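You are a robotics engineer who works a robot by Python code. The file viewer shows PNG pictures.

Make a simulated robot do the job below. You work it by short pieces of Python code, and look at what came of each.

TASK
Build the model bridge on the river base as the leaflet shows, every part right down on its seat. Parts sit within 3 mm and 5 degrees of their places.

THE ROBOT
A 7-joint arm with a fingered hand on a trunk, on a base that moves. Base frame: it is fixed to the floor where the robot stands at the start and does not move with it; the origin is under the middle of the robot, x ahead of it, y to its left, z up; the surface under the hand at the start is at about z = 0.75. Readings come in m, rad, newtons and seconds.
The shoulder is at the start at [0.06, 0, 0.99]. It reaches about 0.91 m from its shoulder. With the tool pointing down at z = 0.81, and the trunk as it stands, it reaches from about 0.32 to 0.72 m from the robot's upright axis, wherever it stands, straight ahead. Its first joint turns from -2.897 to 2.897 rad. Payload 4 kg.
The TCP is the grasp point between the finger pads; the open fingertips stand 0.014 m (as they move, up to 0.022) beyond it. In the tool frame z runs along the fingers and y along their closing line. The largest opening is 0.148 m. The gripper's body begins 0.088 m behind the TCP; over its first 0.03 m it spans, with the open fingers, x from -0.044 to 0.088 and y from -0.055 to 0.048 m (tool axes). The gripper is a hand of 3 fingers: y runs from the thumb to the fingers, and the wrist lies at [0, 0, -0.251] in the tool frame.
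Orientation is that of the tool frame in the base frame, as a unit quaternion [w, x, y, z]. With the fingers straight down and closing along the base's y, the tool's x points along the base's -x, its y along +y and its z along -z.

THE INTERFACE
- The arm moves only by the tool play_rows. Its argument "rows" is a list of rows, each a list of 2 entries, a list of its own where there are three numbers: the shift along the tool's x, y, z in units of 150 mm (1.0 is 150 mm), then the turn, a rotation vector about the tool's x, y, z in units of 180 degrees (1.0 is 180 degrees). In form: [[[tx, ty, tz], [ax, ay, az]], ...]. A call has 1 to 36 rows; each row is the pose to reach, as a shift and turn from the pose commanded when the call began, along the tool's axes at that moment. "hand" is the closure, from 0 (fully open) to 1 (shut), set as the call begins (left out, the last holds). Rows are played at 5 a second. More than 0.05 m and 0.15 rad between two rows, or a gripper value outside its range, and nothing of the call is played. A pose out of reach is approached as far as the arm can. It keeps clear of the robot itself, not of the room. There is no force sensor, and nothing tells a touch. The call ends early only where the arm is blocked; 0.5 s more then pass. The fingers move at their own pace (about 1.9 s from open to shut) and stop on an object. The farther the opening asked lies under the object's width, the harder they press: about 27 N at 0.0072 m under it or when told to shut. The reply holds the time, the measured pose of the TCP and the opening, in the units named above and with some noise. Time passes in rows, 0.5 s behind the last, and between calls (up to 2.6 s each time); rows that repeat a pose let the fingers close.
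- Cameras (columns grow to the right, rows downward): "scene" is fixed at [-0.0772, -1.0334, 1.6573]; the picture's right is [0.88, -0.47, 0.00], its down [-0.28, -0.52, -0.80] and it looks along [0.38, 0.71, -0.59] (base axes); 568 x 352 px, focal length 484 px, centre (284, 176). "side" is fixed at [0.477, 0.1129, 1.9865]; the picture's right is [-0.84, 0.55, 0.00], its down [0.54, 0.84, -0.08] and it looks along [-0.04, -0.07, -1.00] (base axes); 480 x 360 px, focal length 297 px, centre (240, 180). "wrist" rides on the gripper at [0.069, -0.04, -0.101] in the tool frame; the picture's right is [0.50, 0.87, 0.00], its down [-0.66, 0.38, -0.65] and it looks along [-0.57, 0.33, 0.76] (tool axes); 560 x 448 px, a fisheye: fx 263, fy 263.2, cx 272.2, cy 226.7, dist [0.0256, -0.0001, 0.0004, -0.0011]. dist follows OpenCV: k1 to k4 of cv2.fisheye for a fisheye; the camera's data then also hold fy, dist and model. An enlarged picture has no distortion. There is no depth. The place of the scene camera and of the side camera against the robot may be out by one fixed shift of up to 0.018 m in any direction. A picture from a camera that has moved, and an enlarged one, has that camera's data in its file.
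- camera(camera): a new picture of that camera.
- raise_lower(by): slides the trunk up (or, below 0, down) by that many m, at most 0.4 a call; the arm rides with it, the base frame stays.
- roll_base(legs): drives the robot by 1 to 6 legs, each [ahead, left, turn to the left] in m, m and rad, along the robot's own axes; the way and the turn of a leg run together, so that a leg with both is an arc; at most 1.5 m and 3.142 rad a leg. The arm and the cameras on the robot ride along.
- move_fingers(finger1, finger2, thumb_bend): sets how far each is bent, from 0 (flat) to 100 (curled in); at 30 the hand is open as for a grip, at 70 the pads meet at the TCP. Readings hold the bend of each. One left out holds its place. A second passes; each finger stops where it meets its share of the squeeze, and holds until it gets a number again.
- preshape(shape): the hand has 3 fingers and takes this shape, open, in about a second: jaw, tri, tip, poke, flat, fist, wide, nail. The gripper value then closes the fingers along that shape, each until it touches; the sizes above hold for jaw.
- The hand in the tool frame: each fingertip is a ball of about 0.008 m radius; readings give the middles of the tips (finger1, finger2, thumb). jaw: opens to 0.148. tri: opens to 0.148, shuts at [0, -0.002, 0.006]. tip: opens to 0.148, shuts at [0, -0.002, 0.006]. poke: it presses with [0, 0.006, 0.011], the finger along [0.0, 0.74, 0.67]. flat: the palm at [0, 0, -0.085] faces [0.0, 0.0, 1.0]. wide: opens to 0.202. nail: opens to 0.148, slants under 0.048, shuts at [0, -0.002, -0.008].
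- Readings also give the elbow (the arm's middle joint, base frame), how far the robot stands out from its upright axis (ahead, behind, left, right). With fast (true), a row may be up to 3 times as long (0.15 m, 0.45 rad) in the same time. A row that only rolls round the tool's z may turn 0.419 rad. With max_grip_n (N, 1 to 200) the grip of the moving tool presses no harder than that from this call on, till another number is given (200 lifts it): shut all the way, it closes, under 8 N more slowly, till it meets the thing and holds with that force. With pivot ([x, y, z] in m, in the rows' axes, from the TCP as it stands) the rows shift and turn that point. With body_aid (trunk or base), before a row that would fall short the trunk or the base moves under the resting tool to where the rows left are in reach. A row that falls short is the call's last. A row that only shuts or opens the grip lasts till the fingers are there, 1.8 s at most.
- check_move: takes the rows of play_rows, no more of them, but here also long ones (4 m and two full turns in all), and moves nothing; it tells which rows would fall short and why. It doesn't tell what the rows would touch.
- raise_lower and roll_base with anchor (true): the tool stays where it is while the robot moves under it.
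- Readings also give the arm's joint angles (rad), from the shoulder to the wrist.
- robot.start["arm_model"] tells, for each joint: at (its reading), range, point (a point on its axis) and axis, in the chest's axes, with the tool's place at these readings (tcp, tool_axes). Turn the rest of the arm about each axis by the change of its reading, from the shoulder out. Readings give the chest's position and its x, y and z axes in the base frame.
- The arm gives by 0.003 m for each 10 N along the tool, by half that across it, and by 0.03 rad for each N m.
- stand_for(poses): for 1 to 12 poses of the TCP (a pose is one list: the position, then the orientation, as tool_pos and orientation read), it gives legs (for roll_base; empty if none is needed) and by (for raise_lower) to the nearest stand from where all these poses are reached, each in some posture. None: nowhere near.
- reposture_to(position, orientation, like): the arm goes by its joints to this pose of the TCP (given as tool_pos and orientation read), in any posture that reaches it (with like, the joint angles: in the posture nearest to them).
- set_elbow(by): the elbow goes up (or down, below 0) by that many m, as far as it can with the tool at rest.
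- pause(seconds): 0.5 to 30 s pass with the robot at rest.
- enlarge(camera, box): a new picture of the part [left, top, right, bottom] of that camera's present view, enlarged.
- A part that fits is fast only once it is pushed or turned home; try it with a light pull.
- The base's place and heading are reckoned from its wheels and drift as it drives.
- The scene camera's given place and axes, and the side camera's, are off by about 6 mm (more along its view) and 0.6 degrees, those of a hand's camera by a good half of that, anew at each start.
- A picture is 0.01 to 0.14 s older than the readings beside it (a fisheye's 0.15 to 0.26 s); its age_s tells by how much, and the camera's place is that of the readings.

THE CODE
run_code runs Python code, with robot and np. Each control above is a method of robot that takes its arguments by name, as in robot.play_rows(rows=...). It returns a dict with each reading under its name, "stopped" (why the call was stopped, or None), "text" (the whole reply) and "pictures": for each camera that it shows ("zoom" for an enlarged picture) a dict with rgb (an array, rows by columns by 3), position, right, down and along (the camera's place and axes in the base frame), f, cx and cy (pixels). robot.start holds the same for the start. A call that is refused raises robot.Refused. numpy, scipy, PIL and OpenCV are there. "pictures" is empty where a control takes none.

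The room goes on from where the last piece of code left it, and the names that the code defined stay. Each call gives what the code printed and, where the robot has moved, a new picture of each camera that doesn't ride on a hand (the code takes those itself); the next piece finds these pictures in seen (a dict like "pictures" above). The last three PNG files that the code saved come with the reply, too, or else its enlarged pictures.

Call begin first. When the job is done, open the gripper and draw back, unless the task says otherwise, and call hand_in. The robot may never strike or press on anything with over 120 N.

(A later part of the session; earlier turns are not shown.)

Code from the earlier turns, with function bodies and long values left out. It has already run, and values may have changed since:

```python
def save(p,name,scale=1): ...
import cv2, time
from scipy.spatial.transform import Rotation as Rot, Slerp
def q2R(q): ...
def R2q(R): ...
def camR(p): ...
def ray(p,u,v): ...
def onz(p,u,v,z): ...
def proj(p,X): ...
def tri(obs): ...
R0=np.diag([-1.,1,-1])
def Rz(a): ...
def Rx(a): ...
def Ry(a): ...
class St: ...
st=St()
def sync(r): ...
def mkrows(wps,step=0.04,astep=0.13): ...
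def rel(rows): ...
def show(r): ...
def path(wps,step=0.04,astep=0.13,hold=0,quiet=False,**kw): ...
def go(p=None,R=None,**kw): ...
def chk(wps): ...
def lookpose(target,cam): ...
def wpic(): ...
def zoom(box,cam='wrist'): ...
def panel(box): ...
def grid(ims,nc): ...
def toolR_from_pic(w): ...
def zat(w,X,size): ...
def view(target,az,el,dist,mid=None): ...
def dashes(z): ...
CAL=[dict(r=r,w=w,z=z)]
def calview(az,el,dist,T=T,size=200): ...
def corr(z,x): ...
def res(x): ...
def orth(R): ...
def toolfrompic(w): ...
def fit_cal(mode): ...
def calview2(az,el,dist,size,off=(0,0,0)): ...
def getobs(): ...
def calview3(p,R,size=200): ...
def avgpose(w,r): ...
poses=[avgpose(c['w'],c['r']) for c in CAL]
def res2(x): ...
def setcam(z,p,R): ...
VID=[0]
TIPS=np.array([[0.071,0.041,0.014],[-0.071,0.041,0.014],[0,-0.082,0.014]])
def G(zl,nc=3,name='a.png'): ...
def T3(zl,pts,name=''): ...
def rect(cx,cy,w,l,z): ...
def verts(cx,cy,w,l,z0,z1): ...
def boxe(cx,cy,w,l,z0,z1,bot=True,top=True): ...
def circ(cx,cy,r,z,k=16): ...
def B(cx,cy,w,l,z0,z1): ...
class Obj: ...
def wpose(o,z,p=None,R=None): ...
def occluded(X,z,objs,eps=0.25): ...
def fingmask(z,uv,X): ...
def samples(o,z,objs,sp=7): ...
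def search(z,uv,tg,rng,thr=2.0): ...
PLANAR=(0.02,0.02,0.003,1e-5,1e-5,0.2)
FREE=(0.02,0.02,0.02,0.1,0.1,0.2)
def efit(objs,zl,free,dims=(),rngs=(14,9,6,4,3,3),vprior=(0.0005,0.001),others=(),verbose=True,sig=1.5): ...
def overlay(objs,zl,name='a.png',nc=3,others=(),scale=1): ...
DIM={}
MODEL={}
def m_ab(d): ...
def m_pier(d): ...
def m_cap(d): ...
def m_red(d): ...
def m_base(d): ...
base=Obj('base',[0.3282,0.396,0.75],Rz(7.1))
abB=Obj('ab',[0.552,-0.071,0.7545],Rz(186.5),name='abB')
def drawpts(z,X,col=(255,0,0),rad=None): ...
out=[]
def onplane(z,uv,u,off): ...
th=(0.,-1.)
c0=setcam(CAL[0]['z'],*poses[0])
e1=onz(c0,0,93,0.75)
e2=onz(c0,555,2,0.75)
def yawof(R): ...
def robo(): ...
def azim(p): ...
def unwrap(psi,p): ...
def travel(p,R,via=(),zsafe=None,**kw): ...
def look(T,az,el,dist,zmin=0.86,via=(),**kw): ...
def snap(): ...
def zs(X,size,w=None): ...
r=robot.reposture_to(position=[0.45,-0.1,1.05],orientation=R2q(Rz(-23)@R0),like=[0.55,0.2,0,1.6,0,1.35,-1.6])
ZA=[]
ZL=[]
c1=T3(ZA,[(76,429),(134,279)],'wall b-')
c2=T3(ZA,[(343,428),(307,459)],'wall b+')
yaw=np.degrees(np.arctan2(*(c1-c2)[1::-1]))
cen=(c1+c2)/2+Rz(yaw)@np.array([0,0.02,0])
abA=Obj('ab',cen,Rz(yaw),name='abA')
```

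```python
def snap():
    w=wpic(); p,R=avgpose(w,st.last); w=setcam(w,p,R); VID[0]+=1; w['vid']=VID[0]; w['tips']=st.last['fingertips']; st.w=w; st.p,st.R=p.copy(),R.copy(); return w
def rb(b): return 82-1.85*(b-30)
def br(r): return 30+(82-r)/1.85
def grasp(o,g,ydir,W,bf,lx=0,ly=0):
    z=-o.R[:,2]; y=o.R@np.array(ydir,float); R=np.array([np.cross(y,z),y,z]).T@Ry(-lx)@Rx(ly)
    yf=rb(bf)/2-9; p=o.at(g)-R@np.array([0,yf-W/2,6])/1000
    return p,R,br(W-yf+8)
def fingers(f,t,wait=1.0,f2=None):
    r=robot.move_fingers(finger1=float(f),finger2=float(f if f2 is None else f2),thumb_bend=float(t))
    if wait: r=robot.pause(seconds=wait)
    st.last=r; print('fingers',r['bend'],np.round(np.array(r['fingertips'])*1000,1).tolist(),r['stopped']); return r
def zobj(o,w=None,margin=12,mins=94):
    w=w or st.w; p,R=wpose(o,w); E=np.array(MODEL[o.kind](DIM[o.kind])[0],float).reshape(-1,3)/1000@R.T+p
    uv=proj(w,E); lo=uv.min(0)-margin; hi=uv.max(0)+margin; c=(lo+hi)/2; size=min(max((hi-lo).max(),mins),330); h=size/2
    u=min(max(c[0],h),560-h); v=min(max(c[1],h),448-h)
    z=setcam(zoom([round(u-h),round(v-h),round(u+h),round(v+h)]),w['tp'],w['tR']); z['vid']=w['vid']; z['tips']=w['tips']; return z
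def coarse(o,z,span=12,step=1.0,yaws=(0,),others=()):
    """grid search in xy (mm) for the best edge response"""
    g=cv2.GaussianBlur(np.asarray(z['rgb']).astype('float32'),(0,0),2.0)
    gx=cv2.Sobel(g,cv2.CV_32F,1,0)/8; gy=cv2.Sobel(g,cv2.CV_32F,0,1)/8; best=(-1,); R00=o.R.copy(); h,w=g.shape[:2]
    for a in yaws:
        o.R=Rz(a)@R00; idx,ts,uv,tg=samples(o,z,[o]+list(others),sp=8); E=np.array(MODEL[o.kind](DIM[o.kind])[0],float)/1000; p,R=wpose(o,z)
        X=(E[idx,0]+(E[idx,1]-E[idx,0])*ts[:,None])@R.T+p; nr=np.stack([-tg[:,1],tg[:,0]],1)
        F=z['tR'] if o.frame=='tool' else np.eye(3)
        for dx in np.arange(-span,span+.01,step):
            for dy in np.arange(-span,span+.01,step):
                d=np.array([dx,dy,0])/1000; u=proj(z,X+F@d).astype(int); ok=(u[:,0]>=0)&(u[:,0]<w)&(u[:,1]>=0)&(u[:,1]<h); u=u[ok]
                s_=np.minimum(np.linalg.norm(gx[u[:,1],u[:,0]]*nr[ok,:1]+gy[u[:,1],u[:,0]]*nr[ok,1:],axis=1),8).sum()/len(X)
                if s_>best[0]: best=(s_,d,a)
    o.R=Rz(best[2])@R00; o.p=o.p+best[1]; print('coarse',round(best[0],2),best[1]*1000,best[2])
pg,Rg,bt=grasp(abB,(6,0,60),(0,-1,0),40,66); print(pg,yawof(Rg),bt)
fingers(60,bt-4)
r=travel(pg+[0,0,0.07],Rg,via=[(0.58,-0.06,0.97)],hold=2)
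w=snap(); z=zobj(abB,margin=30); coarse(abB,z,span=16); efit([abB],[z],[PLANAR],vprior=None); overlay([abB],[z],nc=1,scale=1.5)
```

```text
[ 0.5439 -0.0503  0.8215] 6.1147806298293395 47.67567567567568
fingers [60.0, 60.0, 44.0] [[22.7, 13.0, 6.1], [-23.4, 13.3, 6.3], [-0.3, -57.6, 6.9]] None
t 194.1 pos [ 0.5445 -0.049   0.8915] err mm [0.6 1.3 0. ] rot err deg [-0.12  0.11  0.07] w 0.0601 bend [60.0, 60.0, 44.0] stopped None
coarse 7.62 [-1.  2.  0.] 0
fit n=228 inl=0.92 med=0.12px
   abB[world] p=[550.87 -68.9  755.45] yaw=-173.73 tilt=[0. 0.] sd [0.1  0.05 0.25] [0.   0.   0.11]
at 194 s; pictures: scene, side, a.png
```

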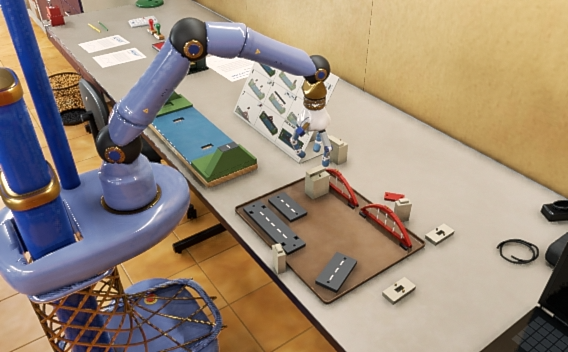

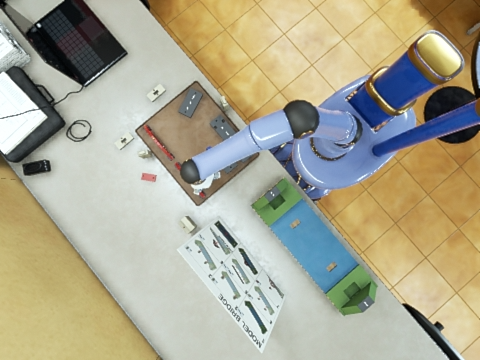

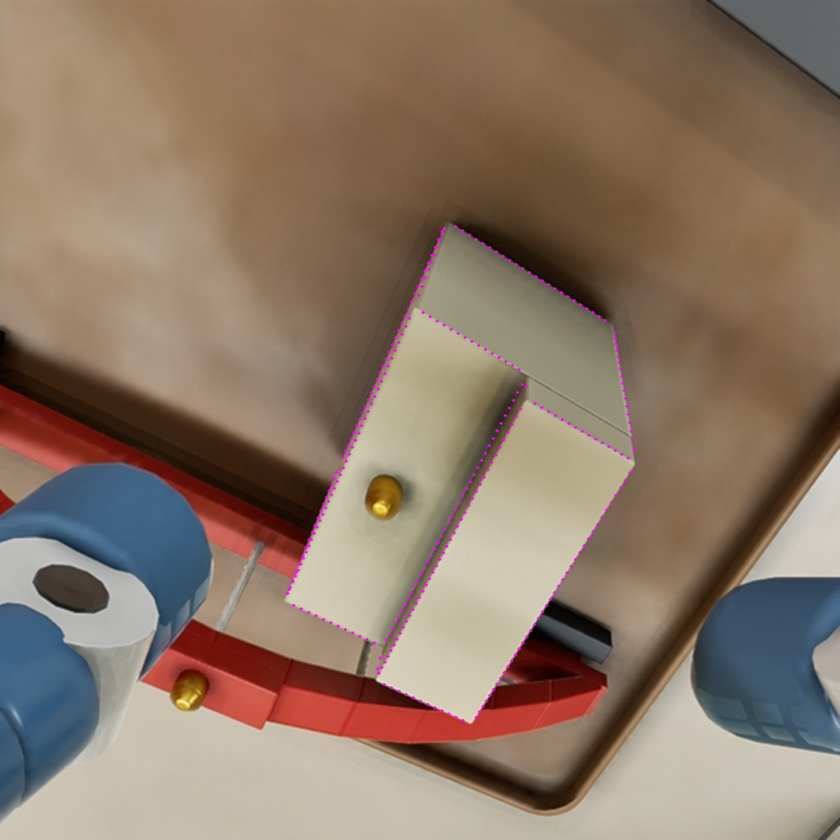

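```python
pg,Rg,bt=grasp(abB,(6,0,60),(0,-1,0),40,66)
r=path([(pg+[0,0,0.04],Rg),(pg,Rg)],step=0.012,hold=1)
w=snap(); z=zs(abB.at((0,0,50)),260); efit([abB],[z],[PLANAR],vprior=None); overlay([abB],[z],nc=1,scale=1.5)
pg,Rg,bt=grasp(abB,(6,0,60),(0,-1,0),40,66); print((pg-st.p)*1000)
save(zoom([275,135,365,215],'scene'),'b.png',1.5)
```

```text
t 196.1 pos [ 0.5428 -0.0479  0.821 ] err mm [ 0.2  0.5 -0.5] rot err deg [ 0.35 -0.1  -0.2 ] w 0.0601 bend [60.0, 60.0, 44.0] stopped None
fit n=200 inl=0.85 med=0.19px
   abB[world] p=[551.1  -68.79 755.14] yaw=-173.71 tilt=[0. 0.] sd [0.12 0.07 0.2 ] [0.   0.   0.14]
[-0.0122 -0.0519  0.4192]
at 196 s; pictures: scene, side, a.png, b.png
```

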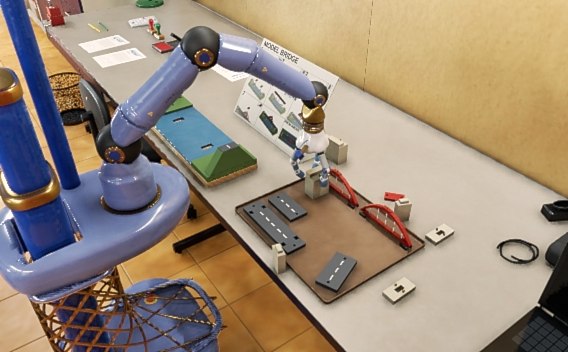

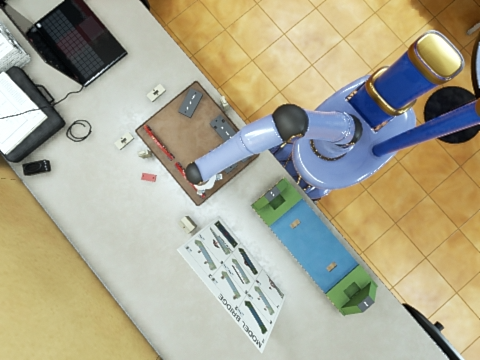

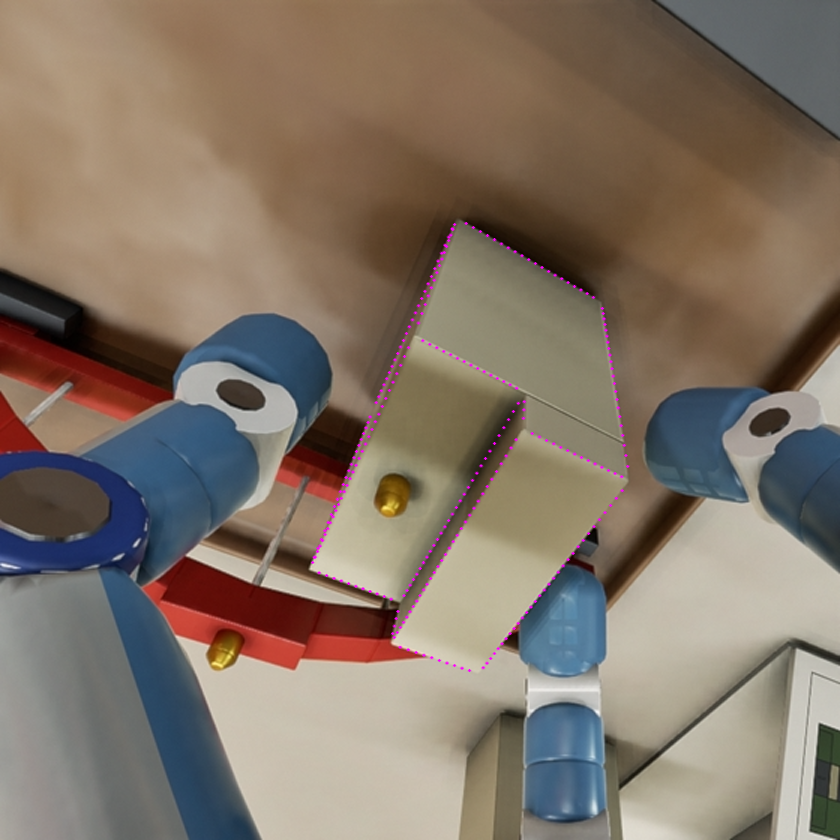

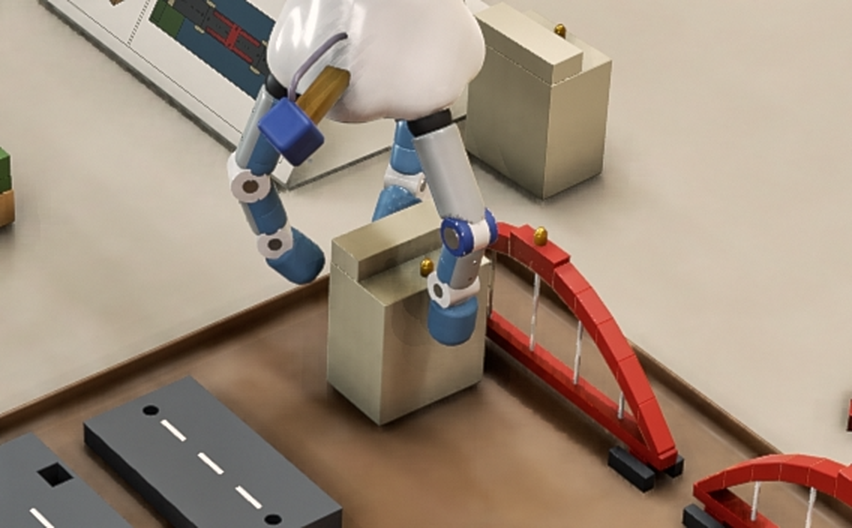

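```python
def tohand(o,w=None):
    w=w or st.w; return Obj(o.kind,w['tR'].T@(o.p-w['tp']),w['tR'].T@o.R,'tool',o.name)
def toworld(h,w=None):
    w=w or st.w; return Obj(h.kind,w['tp']+w['tR']@h.p,w['tR']@h.R,'world',h.name)
fingers(64.5,46)
fingers(68,51)
w=snap(); z=zobj(abB); print(abB); efit([abB],[z],[FREE],vprior=None); overlay([abB],[z],nc=1,scale=1.5)
```

```text
fingers [64.0, 64.0, 46.0] [[16.4, 9.0, 6.5], [-16.7, 8.8, 5.8], [-0.6, -51.7, 6.0]] None
fingers [68.0, 68.0, 51.0] [[8.7, 5.3, 6.4], [-9.1, 5.6, 6.3], [-0.2, -45.4, 6.6]] None
abB[world] p=[551.1  -68.79 755.14] yaw=-173.71 tilt=[0. 0.]
fit n=226 inl=0.92 med=0.15px
   abB[world] p=[551.69 -65.96 755.54] yaw=-174.73 tilt=[1.09 0.24] sd [0.09 0.08 0.15] [0.07 0.07 0.09]
at 200 s; pictures: scene, side, a.png
```

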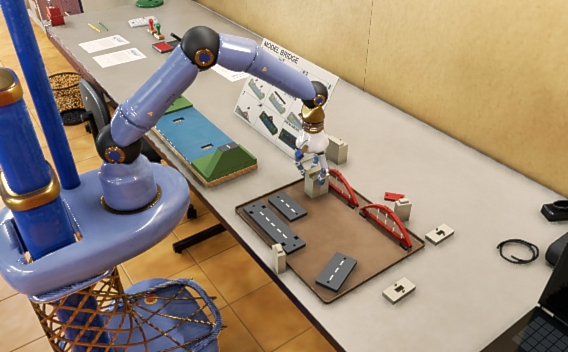

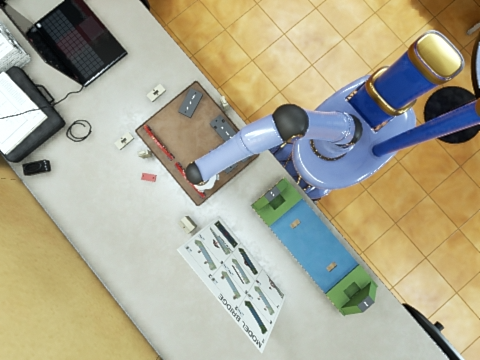

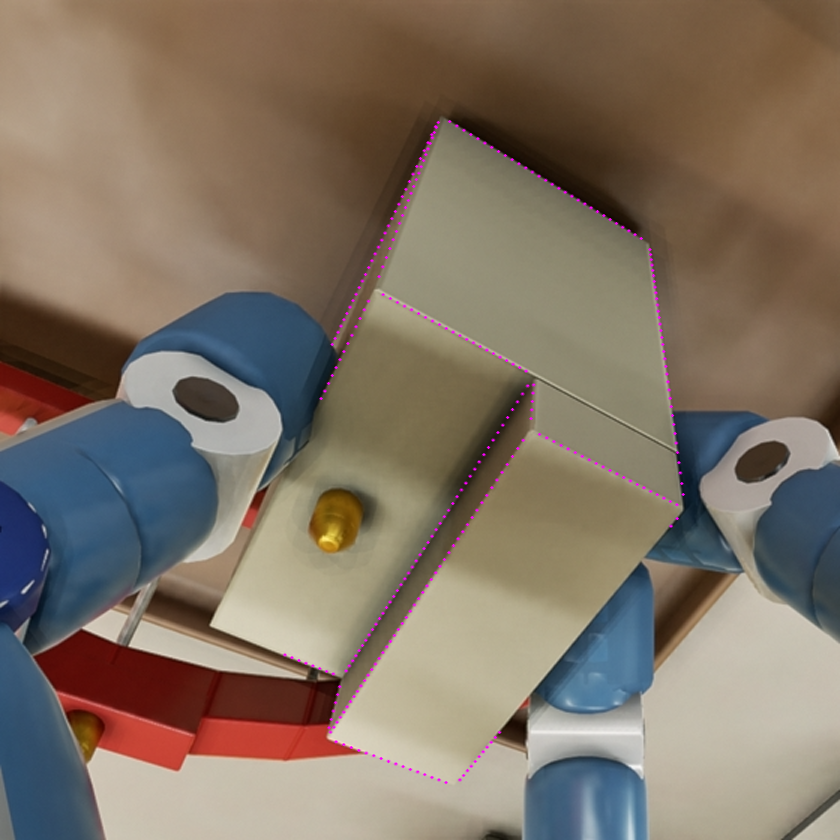

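```python
H=tohand(abB); print(H)
def inhand(H,name='a.png',rngs=(14,9,6,4,3,3),ov=True):
    w=snap(); z=zobj(H); efit([H],[z],[FREE],vprior=None,rngs=rngs); print('   world',toworld(H))
    if ov: overlay([H],[z],name,nc=1,scale=1.3)
    return z
r=path([(st.p+[-0.002,0,0.02],st.R),(st.p+[-0.01,0,0.12],st.R)],step=0.015,hold=1); print(r['fingertips'])
z=inhand(H)
```

```text
abB[tool] p=[ -6.94 -18.88  65.43] yaw=0.87 tilt=[ 0.83 -0.19]
t 202.5 pos [ 0.5341 -0.0495  0.9413] err mm [ 1.4 -1.3  0.3] rot err deg [ 0.06  0.06 -0.06] w 0.0367 bend [69.0, 68.0, 51.0] stopped None
[[0.0087, 0.0053, 0.0064], [-0.0102, 0.0062, 0.006], [-0.0002, -0.0454, 0.0066]]
fit n=225 inl=0.87 med=0.13px
   abB[tool] p=[ -5.76 -18.31  65.77] yaw=1.00 tilt=[ 1.58 -1.48] sd [0.1  0.08 0.16] [0.07 0.08 0.09]
   world abB[world] p=[541.54 -65.98 874.93] yaw=-174.85 tilt=[1.72 1.63]
at 203 s; pictures: scene, side, a.png
```

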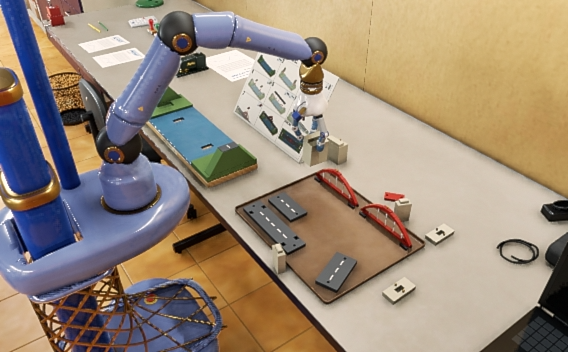

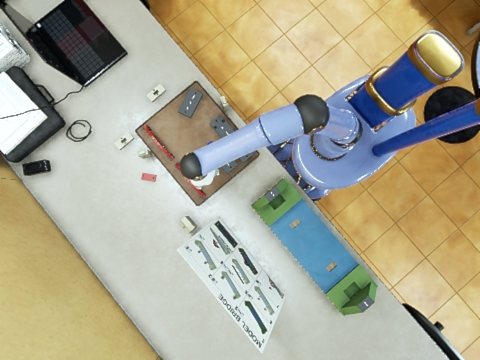

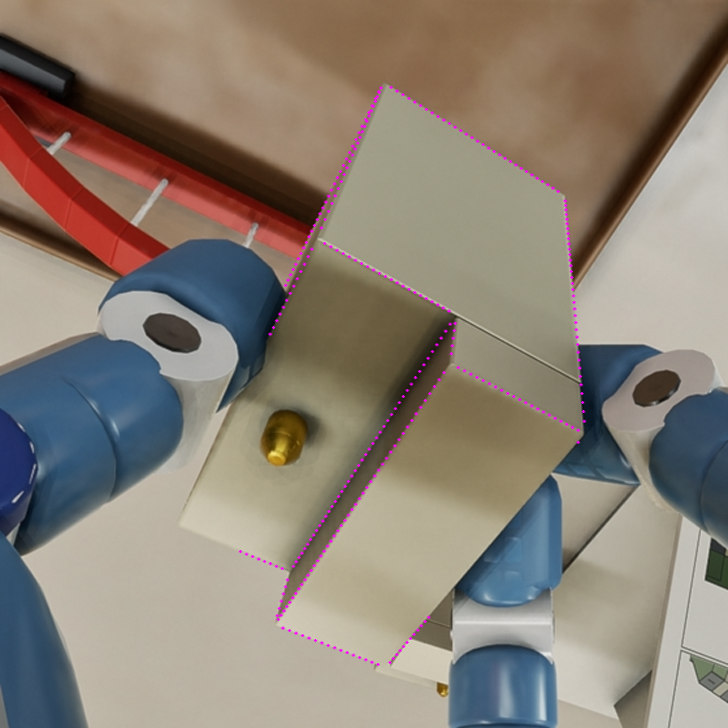

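```python
def toolfor(H,p,R):
    Rt=R@H.R.T; return np.array(p)-Rt@H.p,Rt
TMP=np.array([0.50,-0.20,0.7553])
pt,Rt=toolfor(H,TMP+[0,0,0.11],Rz(7))
r=travel(pt,Rt,astep=0.1,hold=1); print(r['joint angles'])
z=inhand(H)
pt,Rt=toolfor(H,TMP+[0,0,0.015],Rz(7)); r=go(pt,Rt,step=0.02,hold=1)
z=inhand(H)
```

```text
t 209.6 pos [ 0.5089 -0.2183  0.9309] err mm [-1.3  0.6  0.5] rot err deg [-0.22  0.   -0.1 ] w 0.0366 bend [69.0, 68.0, 51.0] stopped None
[0.49, 0.703, -0.396, 1.155, 0.255, 1.365, 0.698]
fit n=225 inl=0.84 med=0.21px
   abB[tool] p=[ -5.53 -18.23  65.83] yaw=1.16 tilt=[ 1.74 -1.77] sd [0.1  0.08 0.15] [0.07 0.08 0.1 ]
   world abB[world] p=[ 498.84 -199.53  865.89] yaw=6.75 tilt=[-0.34 -0.29]
t 211.1 pos [ 0.5129 -0.2184  0.8339] err mm [ 2.5  0.5 -1.4] rot err deg [-0.02  0.17 -0.04] w 0.0366 bend [69.0, 68.0, 51.0] stopped None
fit n=227 inl=0.82 med=0.20px
   abB[tool] p=[ -5.1  -18.22  65.74] yaw=1.12 tilt=[ 1.78 -2.09] sd [0.1  0.07 0.15] [0.06 0.08 0.1 ]
   world abB[world] p=[ 502.71 -199.42  769.08] yaw=7.03 tilt=[-0.   -0.14]
at 211 s; pictures: scene, side, a.png
```

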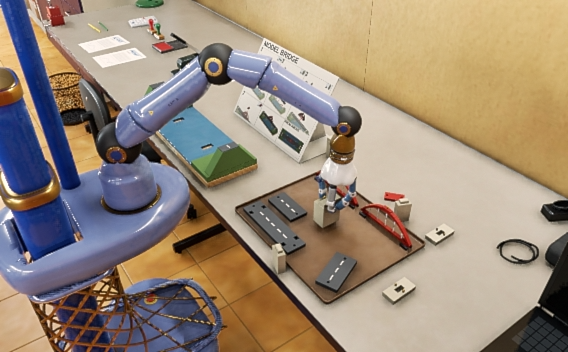

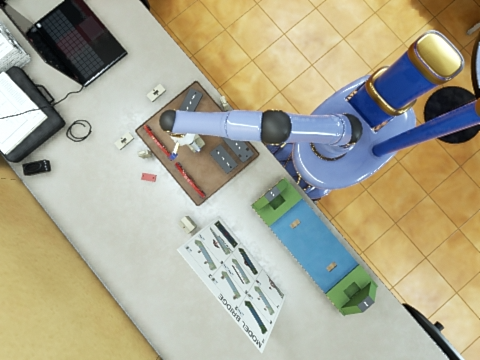

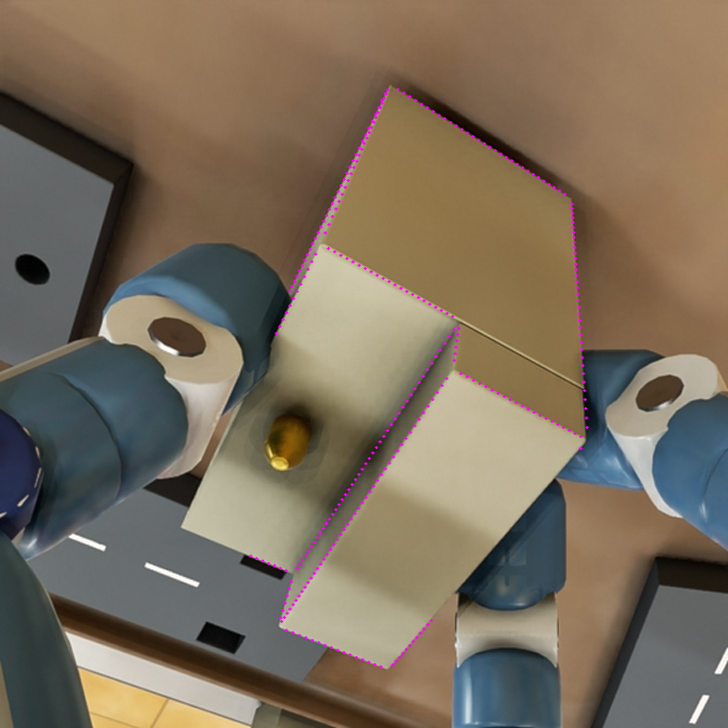

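```python
r=go(st.p+[0,0,-0.0145],step=0.004,hold=1)
z=inhand(H,ov=False); abB=toworld(H)
fingers(64,46); fingers(59,43)
w=snap(); z=zobj(abB); efit([abB],[z],[FREE],vprior=None)
r=go(st.p+[0,0,0.09],step=0.02)
overlay([abB],[z],nc=1)
```

```text
t 212.4 pos [ 0.5114 -0.2183  0.8204] err mm [-1.4  0.1  0.9] rot err deg [-0.01 -0.01 -0.26] w 0.0366 bend [69.0, 68.0, 51.0] stopped None
fit n=225 inl=0.82 med=0.16px
   abB[tool] p=[ -5.14 -18.19  65.74] yaw=1.13 tilt=[ 1.79 -2.06] sd [0.09 0.07 0.15] [0.06 0.08 0.1 ]
   world abB[world] p=[ 501.   -199.4   755.24] yaw=6.83 tilt=[-0.11 -0.14]
fingers [64.0, 64.0, 46.0] [[16.8, 10.1, 5.6], [-15.3, 9.2, 6.1], [0.2, -53.0, 6.3]] None
fingers [59.0, 59.0, 44.0] [[23.9, 14.2, 6.3], [-24.2, 13.8, 5.6], [-0.5, -58.2, 5.7]] None
fit n=306 inl=0.87 med=0.28px
   abB[world] p=[ 500.98 -198.03  754.73] yaw=7.97 tilt=[0.05 0.09] sd [0.09 0.06 0.12] [0.06 0.07 0.07]
t 217.8 pos [ 0.5106 -0.2194  0.9104] err mm [-0.5 -1.1 -0.3] rot err deg [ 0.03 -0.11  0.04] w 0.0606 bend [59.0, 59.0, 44.0] stopped None
at 218 s; pictures: scene, side, a.png
```

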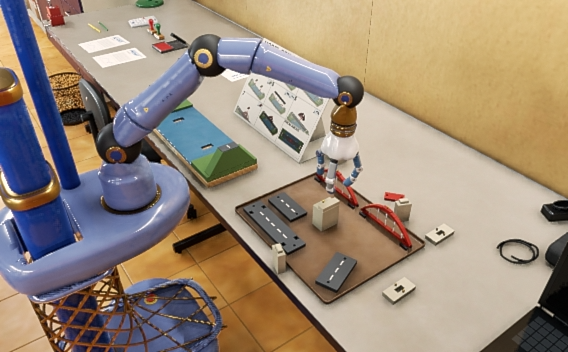

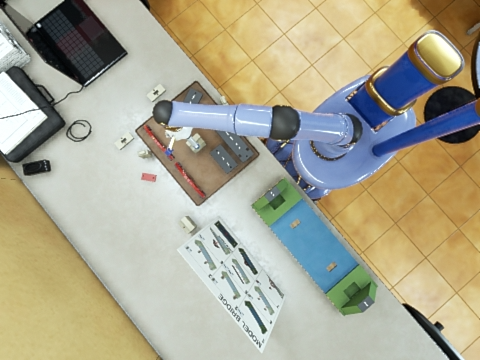

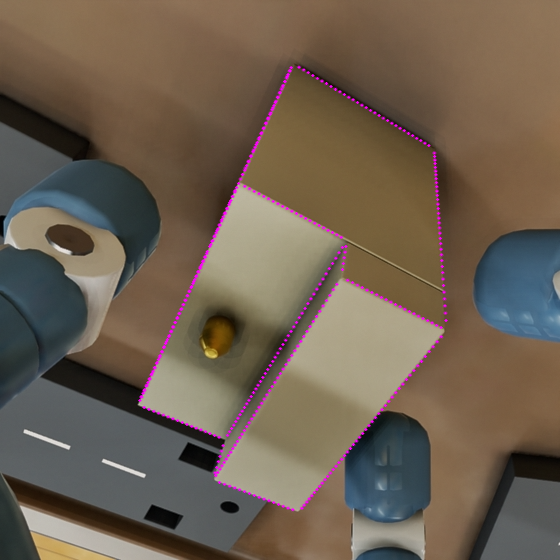

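```python
def grasp(o,g,ydir,W,bf,lx=0,ly=0):
    z=-o.R[:,2]; y=o.R@np.array(ydir,float); R=np.array([np.cross(y,z),y,z]).T@Ry(-lx)@Rx(ly)
    yf=rb(bf)/2-7.5; p=o.at(g)-R@np.array([0,yf-W/2,6])/1000
    return p,R,br(W-yf+7.5)
def level(o): o.R=Rz(o.yaw()); return o
level(abB); GA=dict(g=(0,4,60.5),ydir=(1,0,0),W=58,bf=66,lx=20)
pg,Rg,bt=grasp(abB,**GA); print(pg,bt)
fingers(61,bt-4)
r=travel(pg+[0,0,0.06],Rg,hold=2); print(r['joint angles'])
w=snap(); z=zobj(abB,margin=20); efit([abB],[z],[PLANAR],vprior=None)
pg,Rg,bt=grasp(abB,**GA)
r=path([(pg+[0,0,0.04],Rg),(pg,Rg)],step=0.012,hold=1)
w=snap(); z=zs(abB.at((0,0,50)),260); efit([abB],[z],[PLANAR],vprior=None); overlay([abB],[z],nc=1,scale=1.5)
pg,Rg,bt=grasp(abB,**GA); print((pg-st.p)*1000)
save(zoom([285,160,365,240],'scene'),'b.png',1.5)
```

```text
[ 0.5287 -0.188   0.8209] 39.02702702702702
fingers [61.0, 61.0, 37.0] [[21.9, 13.1, 6.1], [-21.3, 12.3, 6.5], [0.2, -75.0, 6.5]] None
t 223.3 pos [ 0.5284 -0.1873  0.8814] err mm [-0.3  0.7  0.5] rot err deg [-0.   -0.04  0.69] w 0.0751 bend [61.0, 61.0, 37.0] stopped None
[0.372, 0.564, -0.197, 1.569, -0.257, 0.846, -0.396]
fit n=235 inl=0.86 med=0.19px
   abB[world] p=[ 501.58 -198.59  755.71] yaw=8.42 tilt=[-0.  0.] sd [0.05 0.11 0.15] [0.   0.   0.14]
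t 224.8 pos [ 0.5293 -0.1895  0.8205] err mm [ 0.1 -1.1 -1.4] rot err deg [-0.01  0.01 -0.43] w 0.0751 bend [61.0, 61.0, 37.0] stopped None
fit n=139 inl=0.77 med=0.22px
   abB[world] p=[ 500.57 -199.25  761.5 ] yaw=7.94 tilt=[-0.  0.] sd [0.13 0.25 0.16] [0.   0.   0.43]
[-0.4105  0.0997  6.5585]
at 225 s; pictures: scene, side, a.png, b.png
```

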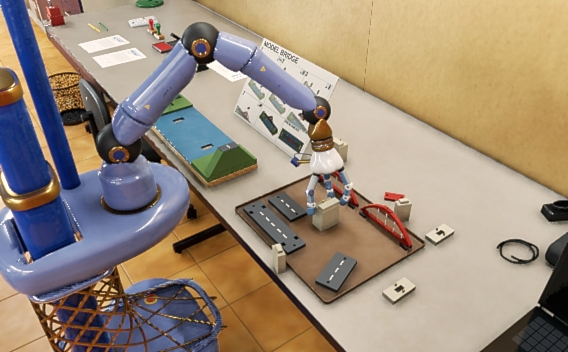

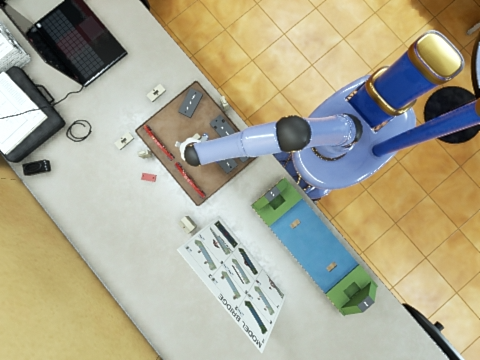

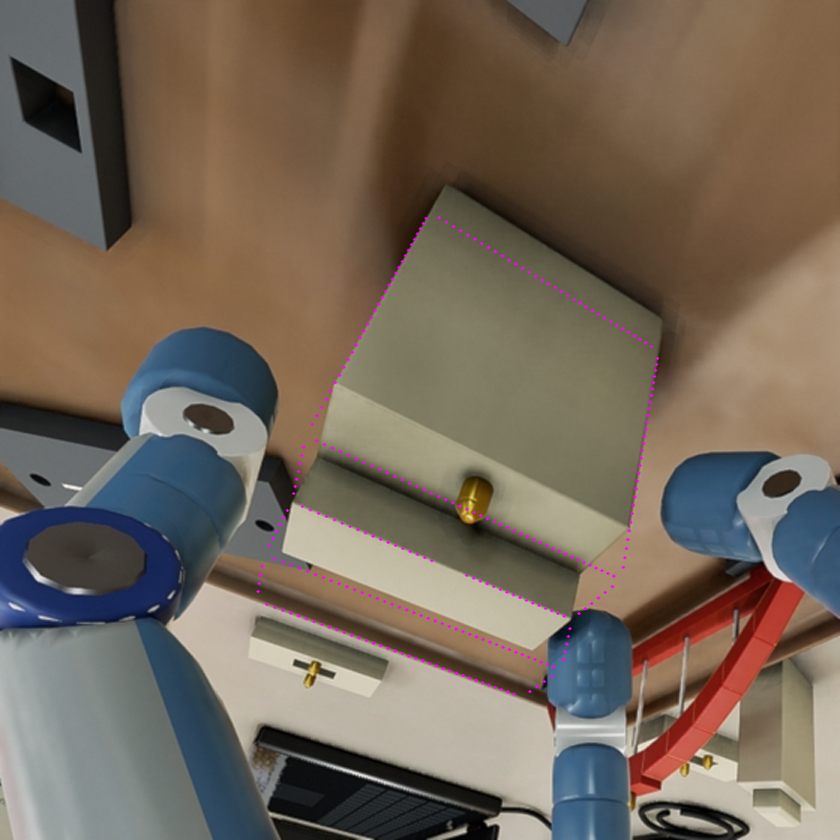

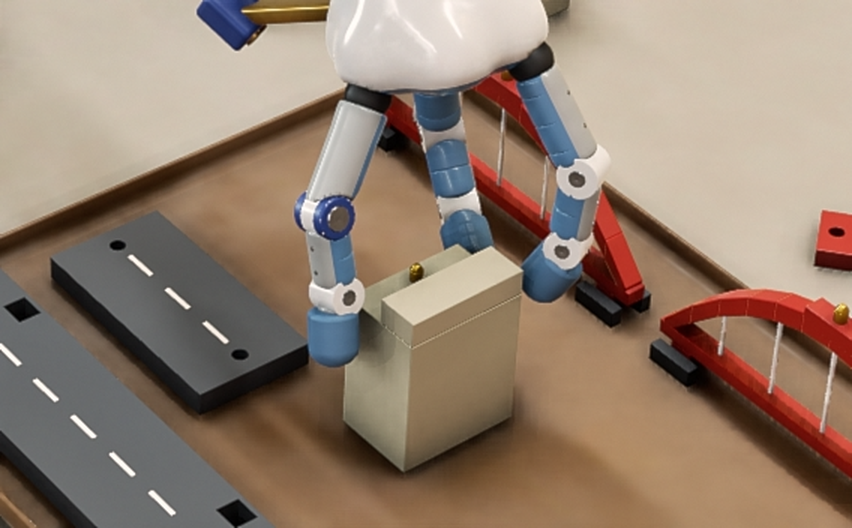

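```python
def score(o,zl,others=()):
    tot=0;N=0
    for z in zl:
        idx,ts,uv,tg=samples(o,z,[o]+list(others))
        if len(idx)==0: continue
        q,nr,ok,wt=search(z,uv,tg,2); d=((q-uv)*nr).sum(1); tot+=(ok*wt*np.exp(-0.5*(d/0.6)**2)).sum(); N+=len(idx)
    return tot/max(N,1),N
rng_=np.random.default_rng(0)
def rfit(o,zl,prior=FREE,others=(),n=10,sp=1.2,sa=0.7,verbose=True):
    p0,R0_=o.p.copy(),o.R.copy(); res=[]; pr=np.array(prior)
    for k in range(n):
        o.p=p0+(k>1)*rng_.normal(size=3)*np.minimum(sp/1000,pr[:3]); o.R=Rot.from_rotvec((k>1)*rng_.normal(size=3)*np.minimum(np.radians(sa),pr[3:])).as_matrix()@R0_
        try:
            efit([o],zl,[np.minimum(pr,[sp/2000]*3+[np.radians(sa)/2]*3)],vprior=None,rngs=(14,10,7) if k==0 else (8,6),others=others,verbose=False,sig=6)
            efit([o],zl,[prior],vprior=None,rngs=(5,3,3),others=others,verbose=False)
        except Exception as e: continue
        res.append((score(o,zl,others)[0],o.p.copy(),o.R.copy()))
    res.sort(key=lambda t:-t[0]); o.p,o.R=res[0][1],res[0][2]
    agree=sum(np.linalg.norm(t[1]-o.p)<0.0004 for t in res)
    efit([o],zl,[prior],vprior=None,rngs=(3,2),others=others,verbose=verbose)
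    if verbose: print(f'   score {res[0][0]:.2f} agree {agree}/{n} moved',np.round((o.p-p0)*1000,2))
    return res[0][0]
abB.p=np.array([0.5015,-0.1986,0.7553])
t=time.time(); rfit(abB,[z],PLANAR); print(time.time()-t); overlay([abB],[z],nc=1,scale=1.5)
pg,Rg,bt=grasp(abB,**GA); print((pg-st.p)*1000)
```

```text
fit n=121 inl=0.75 med=0.18px
   abB[world] p=[ 500.66 -193.78  758.19] yaw=7.82 tilt=[-0.  0.] sd [0.11 0.2  0.22] [0.   0.   0.35]
   score 0.36 agree 3/10 moved [-0.84  4.82  2.89]
0.6463334560394287
[-0.3041  5.5138  3.2506]
at 225 s; pictures: a.png
```

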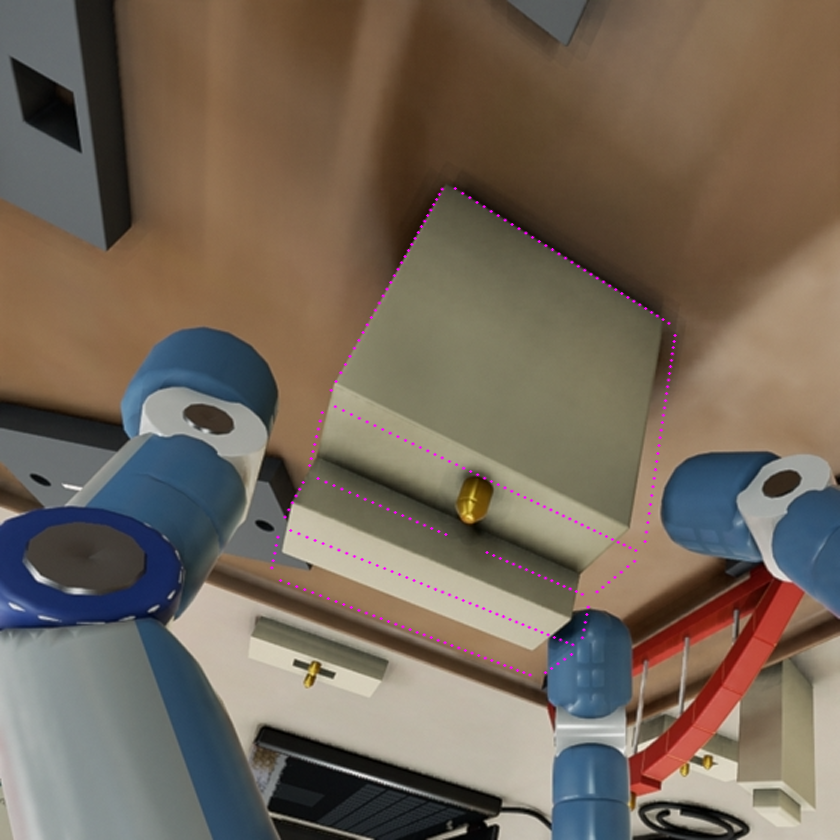

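```python
abB.p=np.array([0.5015,-0.1986,0.7553]); abB.R=Rz(8.2); zold=z
print(z['tp'],st.last['tool_pos'],z['age_s'],z['f'],z['cx'],z['cy'])
st.last=robot.pause(seconds=0.5); w=snap(); z=zs(abB.at((0,0,50)),260); print(z['tp'],st.last['tool_pos'],z['f'],z['cx'],z['cy'])
overlay([abB],[zold,z],nc=2,scale=1.3)
```

```text
[ 0.5287 -0.1894  0.8211] [0.5293, -0.1895, 0.8205] 0.22 424.1 385.1 400.1
[ 0.5287 -0.1894  0.8215] [0.5293, -0.1895, 0.8209] 423.0 382.7 404.9
at 225 s; pictures: scene, side, a.png
```

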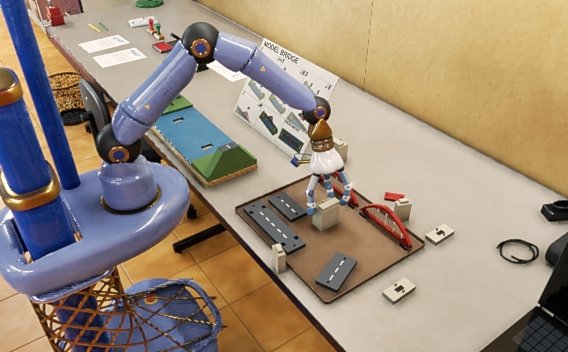

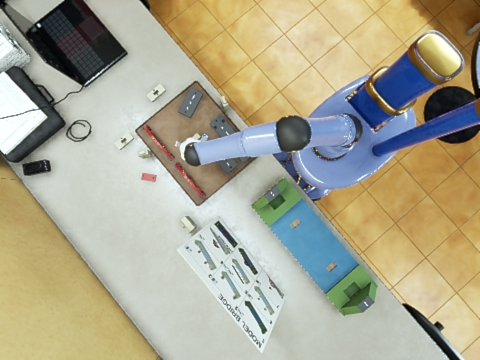

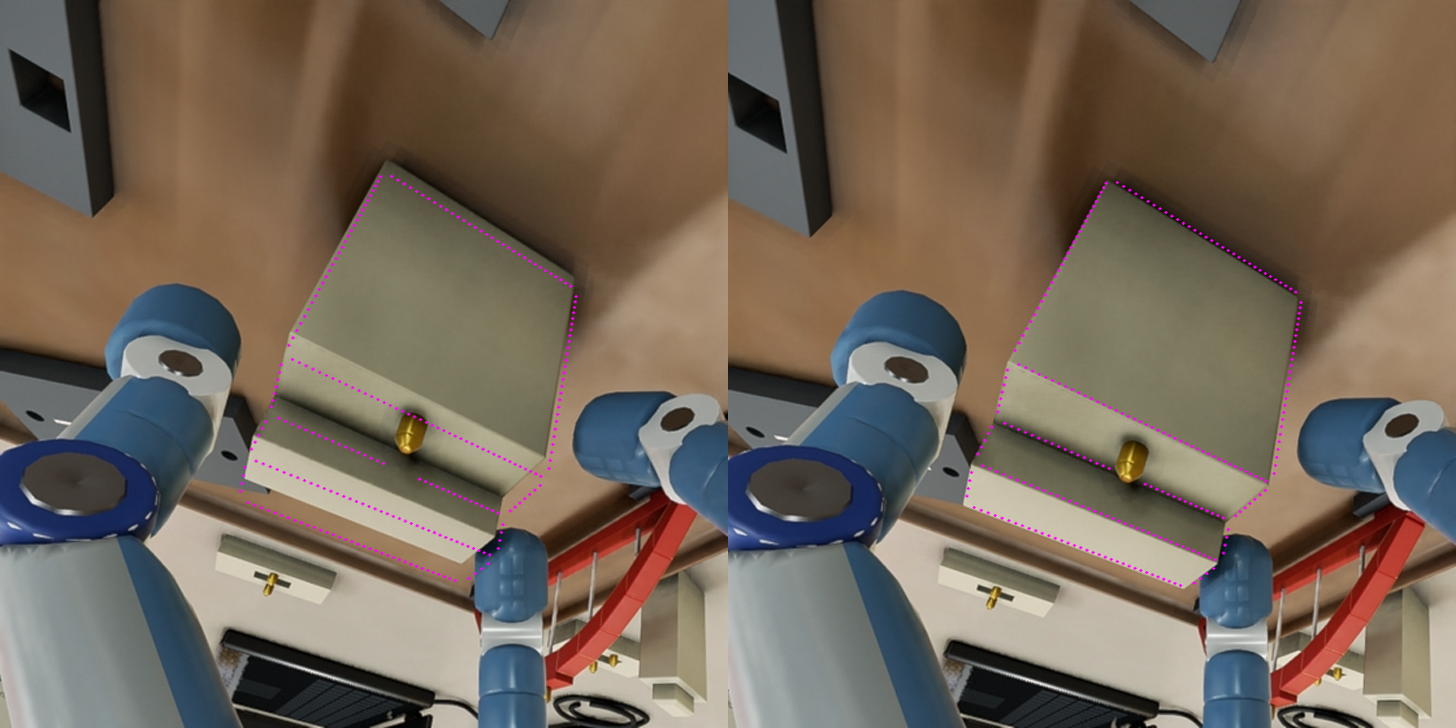

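```python
def snap(wait=0.8):
    if wait: st.last=robot.pause(seconds=wait)
    w=wpic(); p,R=avgpose(w,st.last); w=setcam(w,p,R); VID[0]+=1; w['vid']=VID[0]; w['tips']=st.last['fingertips']; st.w=w; st.p,st.R=p.copy(),R.copy(); return w
def inhand(H,name='a.png',ov=True,sp=1.2,sa=1.0):
    w=snap(); z=zobj(H); rfit(H,[z],FREE,sp=sp,sa=sa); print('   world',toworld(H))
    if ov: overlay([H],[z],name,nc=1,scale=1.3)
    return z
rfit(abB,[z],PLANAR)
pg,Rg,bt=grasp(abB,**GA); print((pg-st.p)*1000)
go(pg,Rg)
fingers(64.5,bt-1.5)
fingers(68,bt+3.5)
H=tohand(abB,snap()); print(H); z=inhand(H,ov=False)
r=go(st.p+[0,0,0.03],step=0.01); z=inhand(H)
```

```text
fit n=190 inl=0.77 med=0.19px
   abB[world] p=[ 501.25 -199.42  755.5 ] yaw=7.97 tilt=[-0. -0.] sd [0.08 0.16 0.12] [0.   0.   0.26]
   score 0.69 agree 10/10 moved [-0.25 -0.82  0.2 ]
[ 0.2729 -0.0288  0.1601]
t 225.5 pos [ 0.5293 -0.1895  0.821 ] err mm [ 0.4 -0.1 -0.6] rot err deg [-0.01  0.01  0.01] w 0.0751 bend [61.0, 61.0, 37.0] stopped None
fingers [64.0, 64.0, 39.0] [[16.8, 10.8, 6.6], [-17.2, 10.1, 6.1], [-0.4, -69.9, 5.9]] None
fingers [69.0, 70.0, 41.0] [[9.8, 4.7, 6.3], [-8.0, 4.5, 5.5], [-0.7, -64.1, 5.8]] None
abB[tool] p=[ 16.87 -28.55  63.94] yaw=90.00 tilt=[ -0.03 -19.59]
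fit n=234 inl=0.75 med=0.18px
   abB[tool] p=[ 16.72 -28.53  63.25] yaw=90.72 tilt=[  1.16 -19.18] sd [0.09 0.15 0.13] [0.19 0.09 0.19]
   score 0.69 agree 7/10 moved [-0.15  0.03 -0.69]
   world abB[world] p=[ 501.27 -199.32  756.2 ] yaw=7.65 tilt=[-0.26 -1.24]
t 232.2 pos [ 0.5299 -0.1893  0.8517] err mm [1.2 0.2 0.3] rot err deg [ 0.07 -0.03  0.01] w 0.0553 bend [69.0, 70.0, 42.0] stopped None
fit n=226 inl=0.79 med=0.24px
   abB[tool] p=[ 17.01 -28.44  63.57] yaw=90.67 tilt=[  1.26 -19.95] sd [0.09 0.14 0.13] [0.19 0.1  0.22]
   score 0.68 agree 9/10 moved [0.29 0.08 0.32]
   world abB[world] p=[ 502.81 -198.98  786.51] yaw=7.77 tilt=[ 0.61 -1.26]
at 233 s; pictures: scene, side, a.png
```

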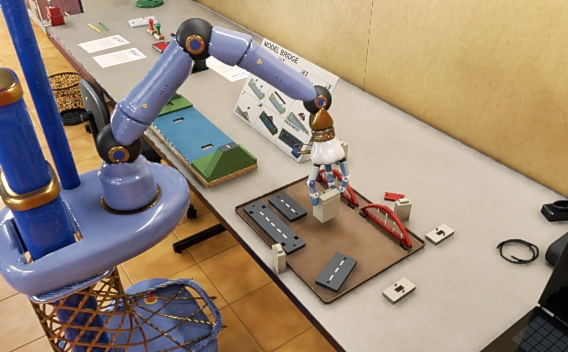

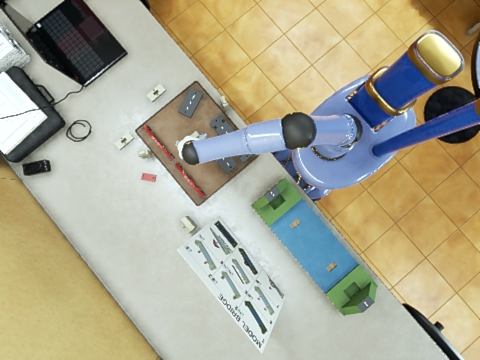

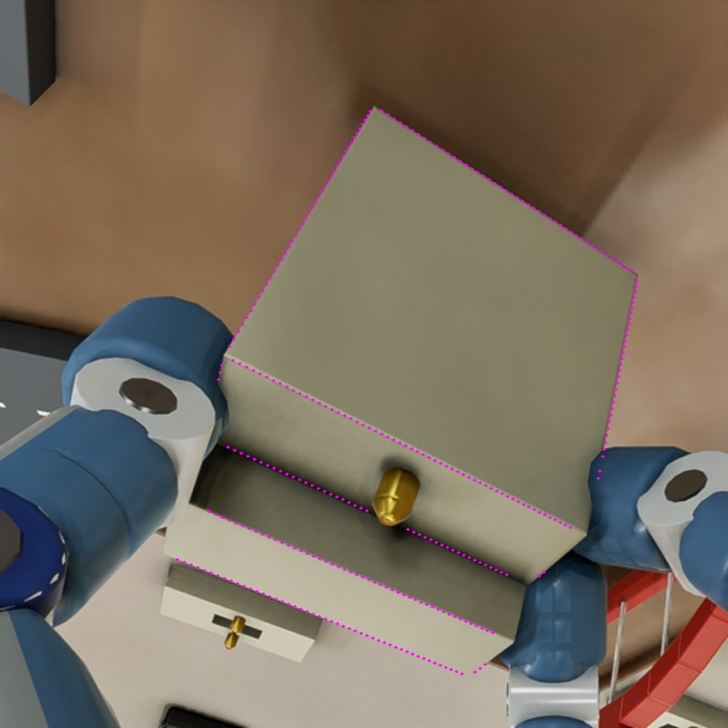

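```python
base.p[:2]+=[-0.001,0.002]
def seat(kind,s_=1):
    d=DIM['base']
    if kind=='ab': return base.at((0,s_*225,d['zr']-DIM['ab']['hw'])), base.R@Rz(0 if s_<0 else 180)
ps,Rs=seat('ab',-1)
pt,Rt=toolfor(H,ps+Rs@[0,0.015,0]+[0,0,0.11],Rs); print(pt)
r=travel(pt,Rt,via=[(st.p[0],st.p[1],pt[2])],step=0.03,hold=1); print(r['joint angles'])
z=inhand(H,ov=False)
zb=zs(base.at((0,-190,40)),300)
rfit(base,[zb],PLANAR,others=[H],sp=2,sa=0.3); overlay([base,H],[zb,z],nc=2,scale=1.3)
```

```text
[0.382  0.1995 0.9563]
t 237.3 pos [0.3801 0.1997 0.9572] err mm [-1.9  0.2  0.9] rot err deg [ 0.06 -0.05  0.33] w 0.0549 bend [69.0, 70.0, 42.0] stopped None
[-0.323, 0.136, 0.112, 1.946, -0.346, 1.251, 0.567]
fit n=232 inl=0.81 med=0.11px
   abB[tool] p=[ 17.88 -28.28  63.12] yaw=90.56 tilt=[  1.37 -20.52] sd [0.08 0.14 0.13] [0.2  0.08 0.18]
   score 0.73 agree 8/10 moved [ 0.86  0.16 -0.45]
   world abB[world] p=[351.66 190.83 892.57] yaw=7.51 tilt=[0.66 0.06]
fit n=151 inl=0.92 med=0.09px
   base[world] p=[328.15 397.01 750.51] yaw=7.09 tilt=[-0. -0.] sd [0.32 0.13 0.41] [0.   0.   0.09]
   score 0.86 agree 8/10 moved [ 0.72 -0.93  0.51]
at 238 s; pictures: scene, side, a.png
```

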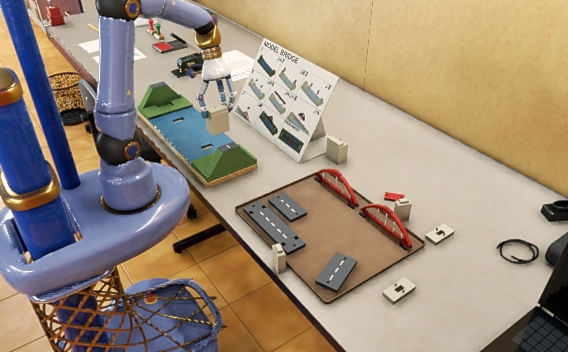

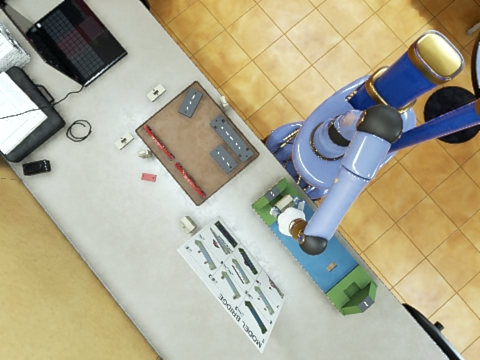

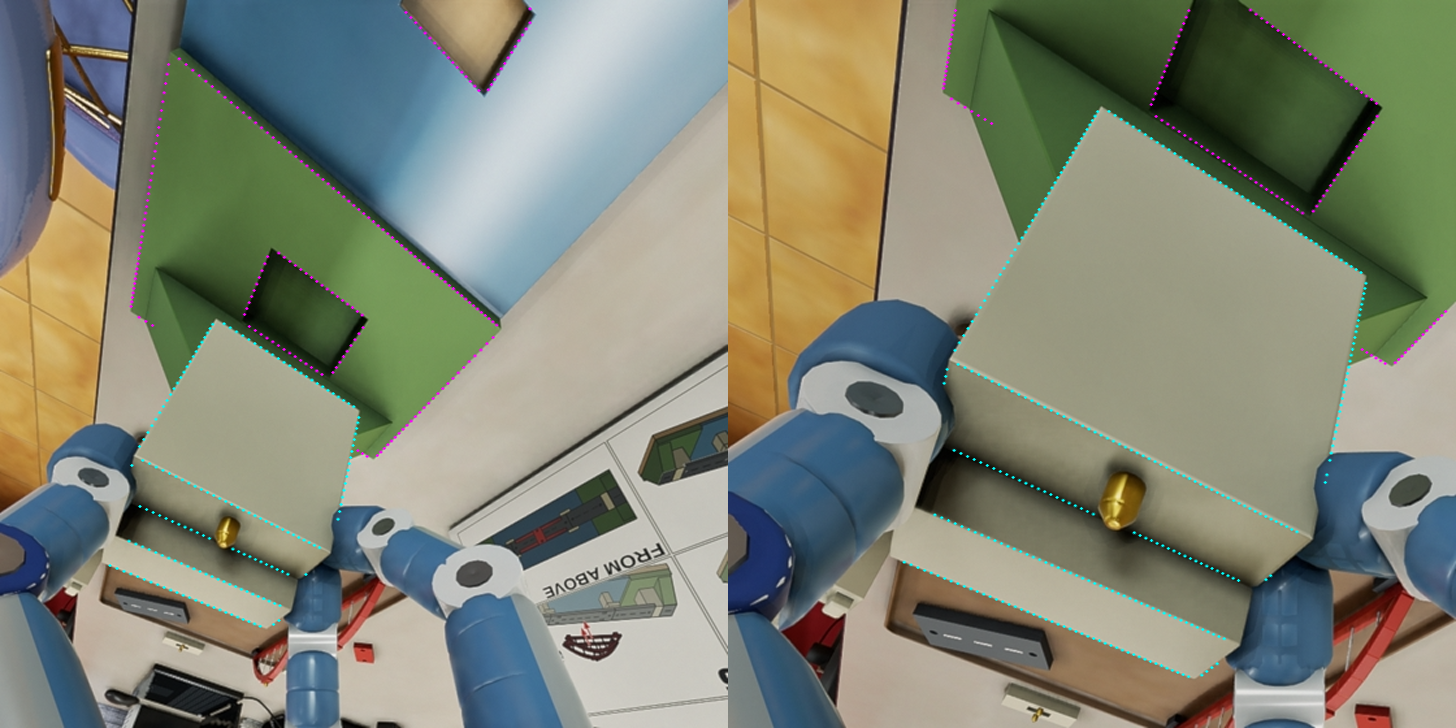

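```python
NEAR=(0.02,0.02,0.004,0.004,0.004,0.1)
def offs(H,ps,Rs):
    o=toworld(H); d=(o.p-ps)@Rs*1000; a=np.degrees(Rot.from_matrix(Rs.T@o.R).as_rotvec())
    print('  >> offset from seat mm',np.round(d,2),'deg',np.round(a,2)); return d,a
def moveto(H,ps,Rs,off,step=0.008,**kw):
    pt,Rt=toolfor(H,ps+Rs@np.array(off,float)/1000,Rs); return go(pt,Rt,step=step,astep=0.05,quiet=True,**kw)
def meas_ab(s_,name='a.png',v=False):
    w=snap(); z=zobj(H); zb=zs(base.at((0,s_*185,40)),300)
    s1=rfit(H,[z,zb],FREE,others=[base],verbose=v); level(base); s2_=rfit(base,[zb,z],NEAR,others=[H],sp=1.2,sa=0.2,verbose=v)
    print(round(s1,2),H,round(s2_,2),base); ps,Rs=seat('ab',s_); offs(H,ps,Rs); overlay([base,H],[zb,z],name,nc=2,scale=1.3); return ps,Rs
ps,Rs=seat('ab',-1)
moveto(H,ps,Rs,(0,6,20),step=0.015); ps,Rs=meas_ab(-1)
moveto(H,ps,Rs,(0,0,17)); ps,Rs=meas_ab(-1)
```

```text
0.76 abB[tool] p=[ 18.09 -28.56  63.08] yaw=90.70 tilt=[  1.18 -20.72] 0.79 base[world] p=[327.67 398.06 751.08] yaw=7.05 tilt=[0.13 0.03]
  >> offset from seat mm [-0.22  6.79 20.73] deg [ 0.23  0.44 -0.28]
0.76 abB[tool] p=[ 18.13 -28.57  63.09] yaw=90.70 tilt=[  1.17 -20.76] 0.87 base[world] p=[329.46 398.02 751.53] yaw=6.99 tilt=[0.18 0.03]
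  >> offset from seat mm [ 1.03 -0.45 16.9 ] deg [-0.21 -0.28 -0.28]
at 242 s; pictures: scene, side, a.png
```

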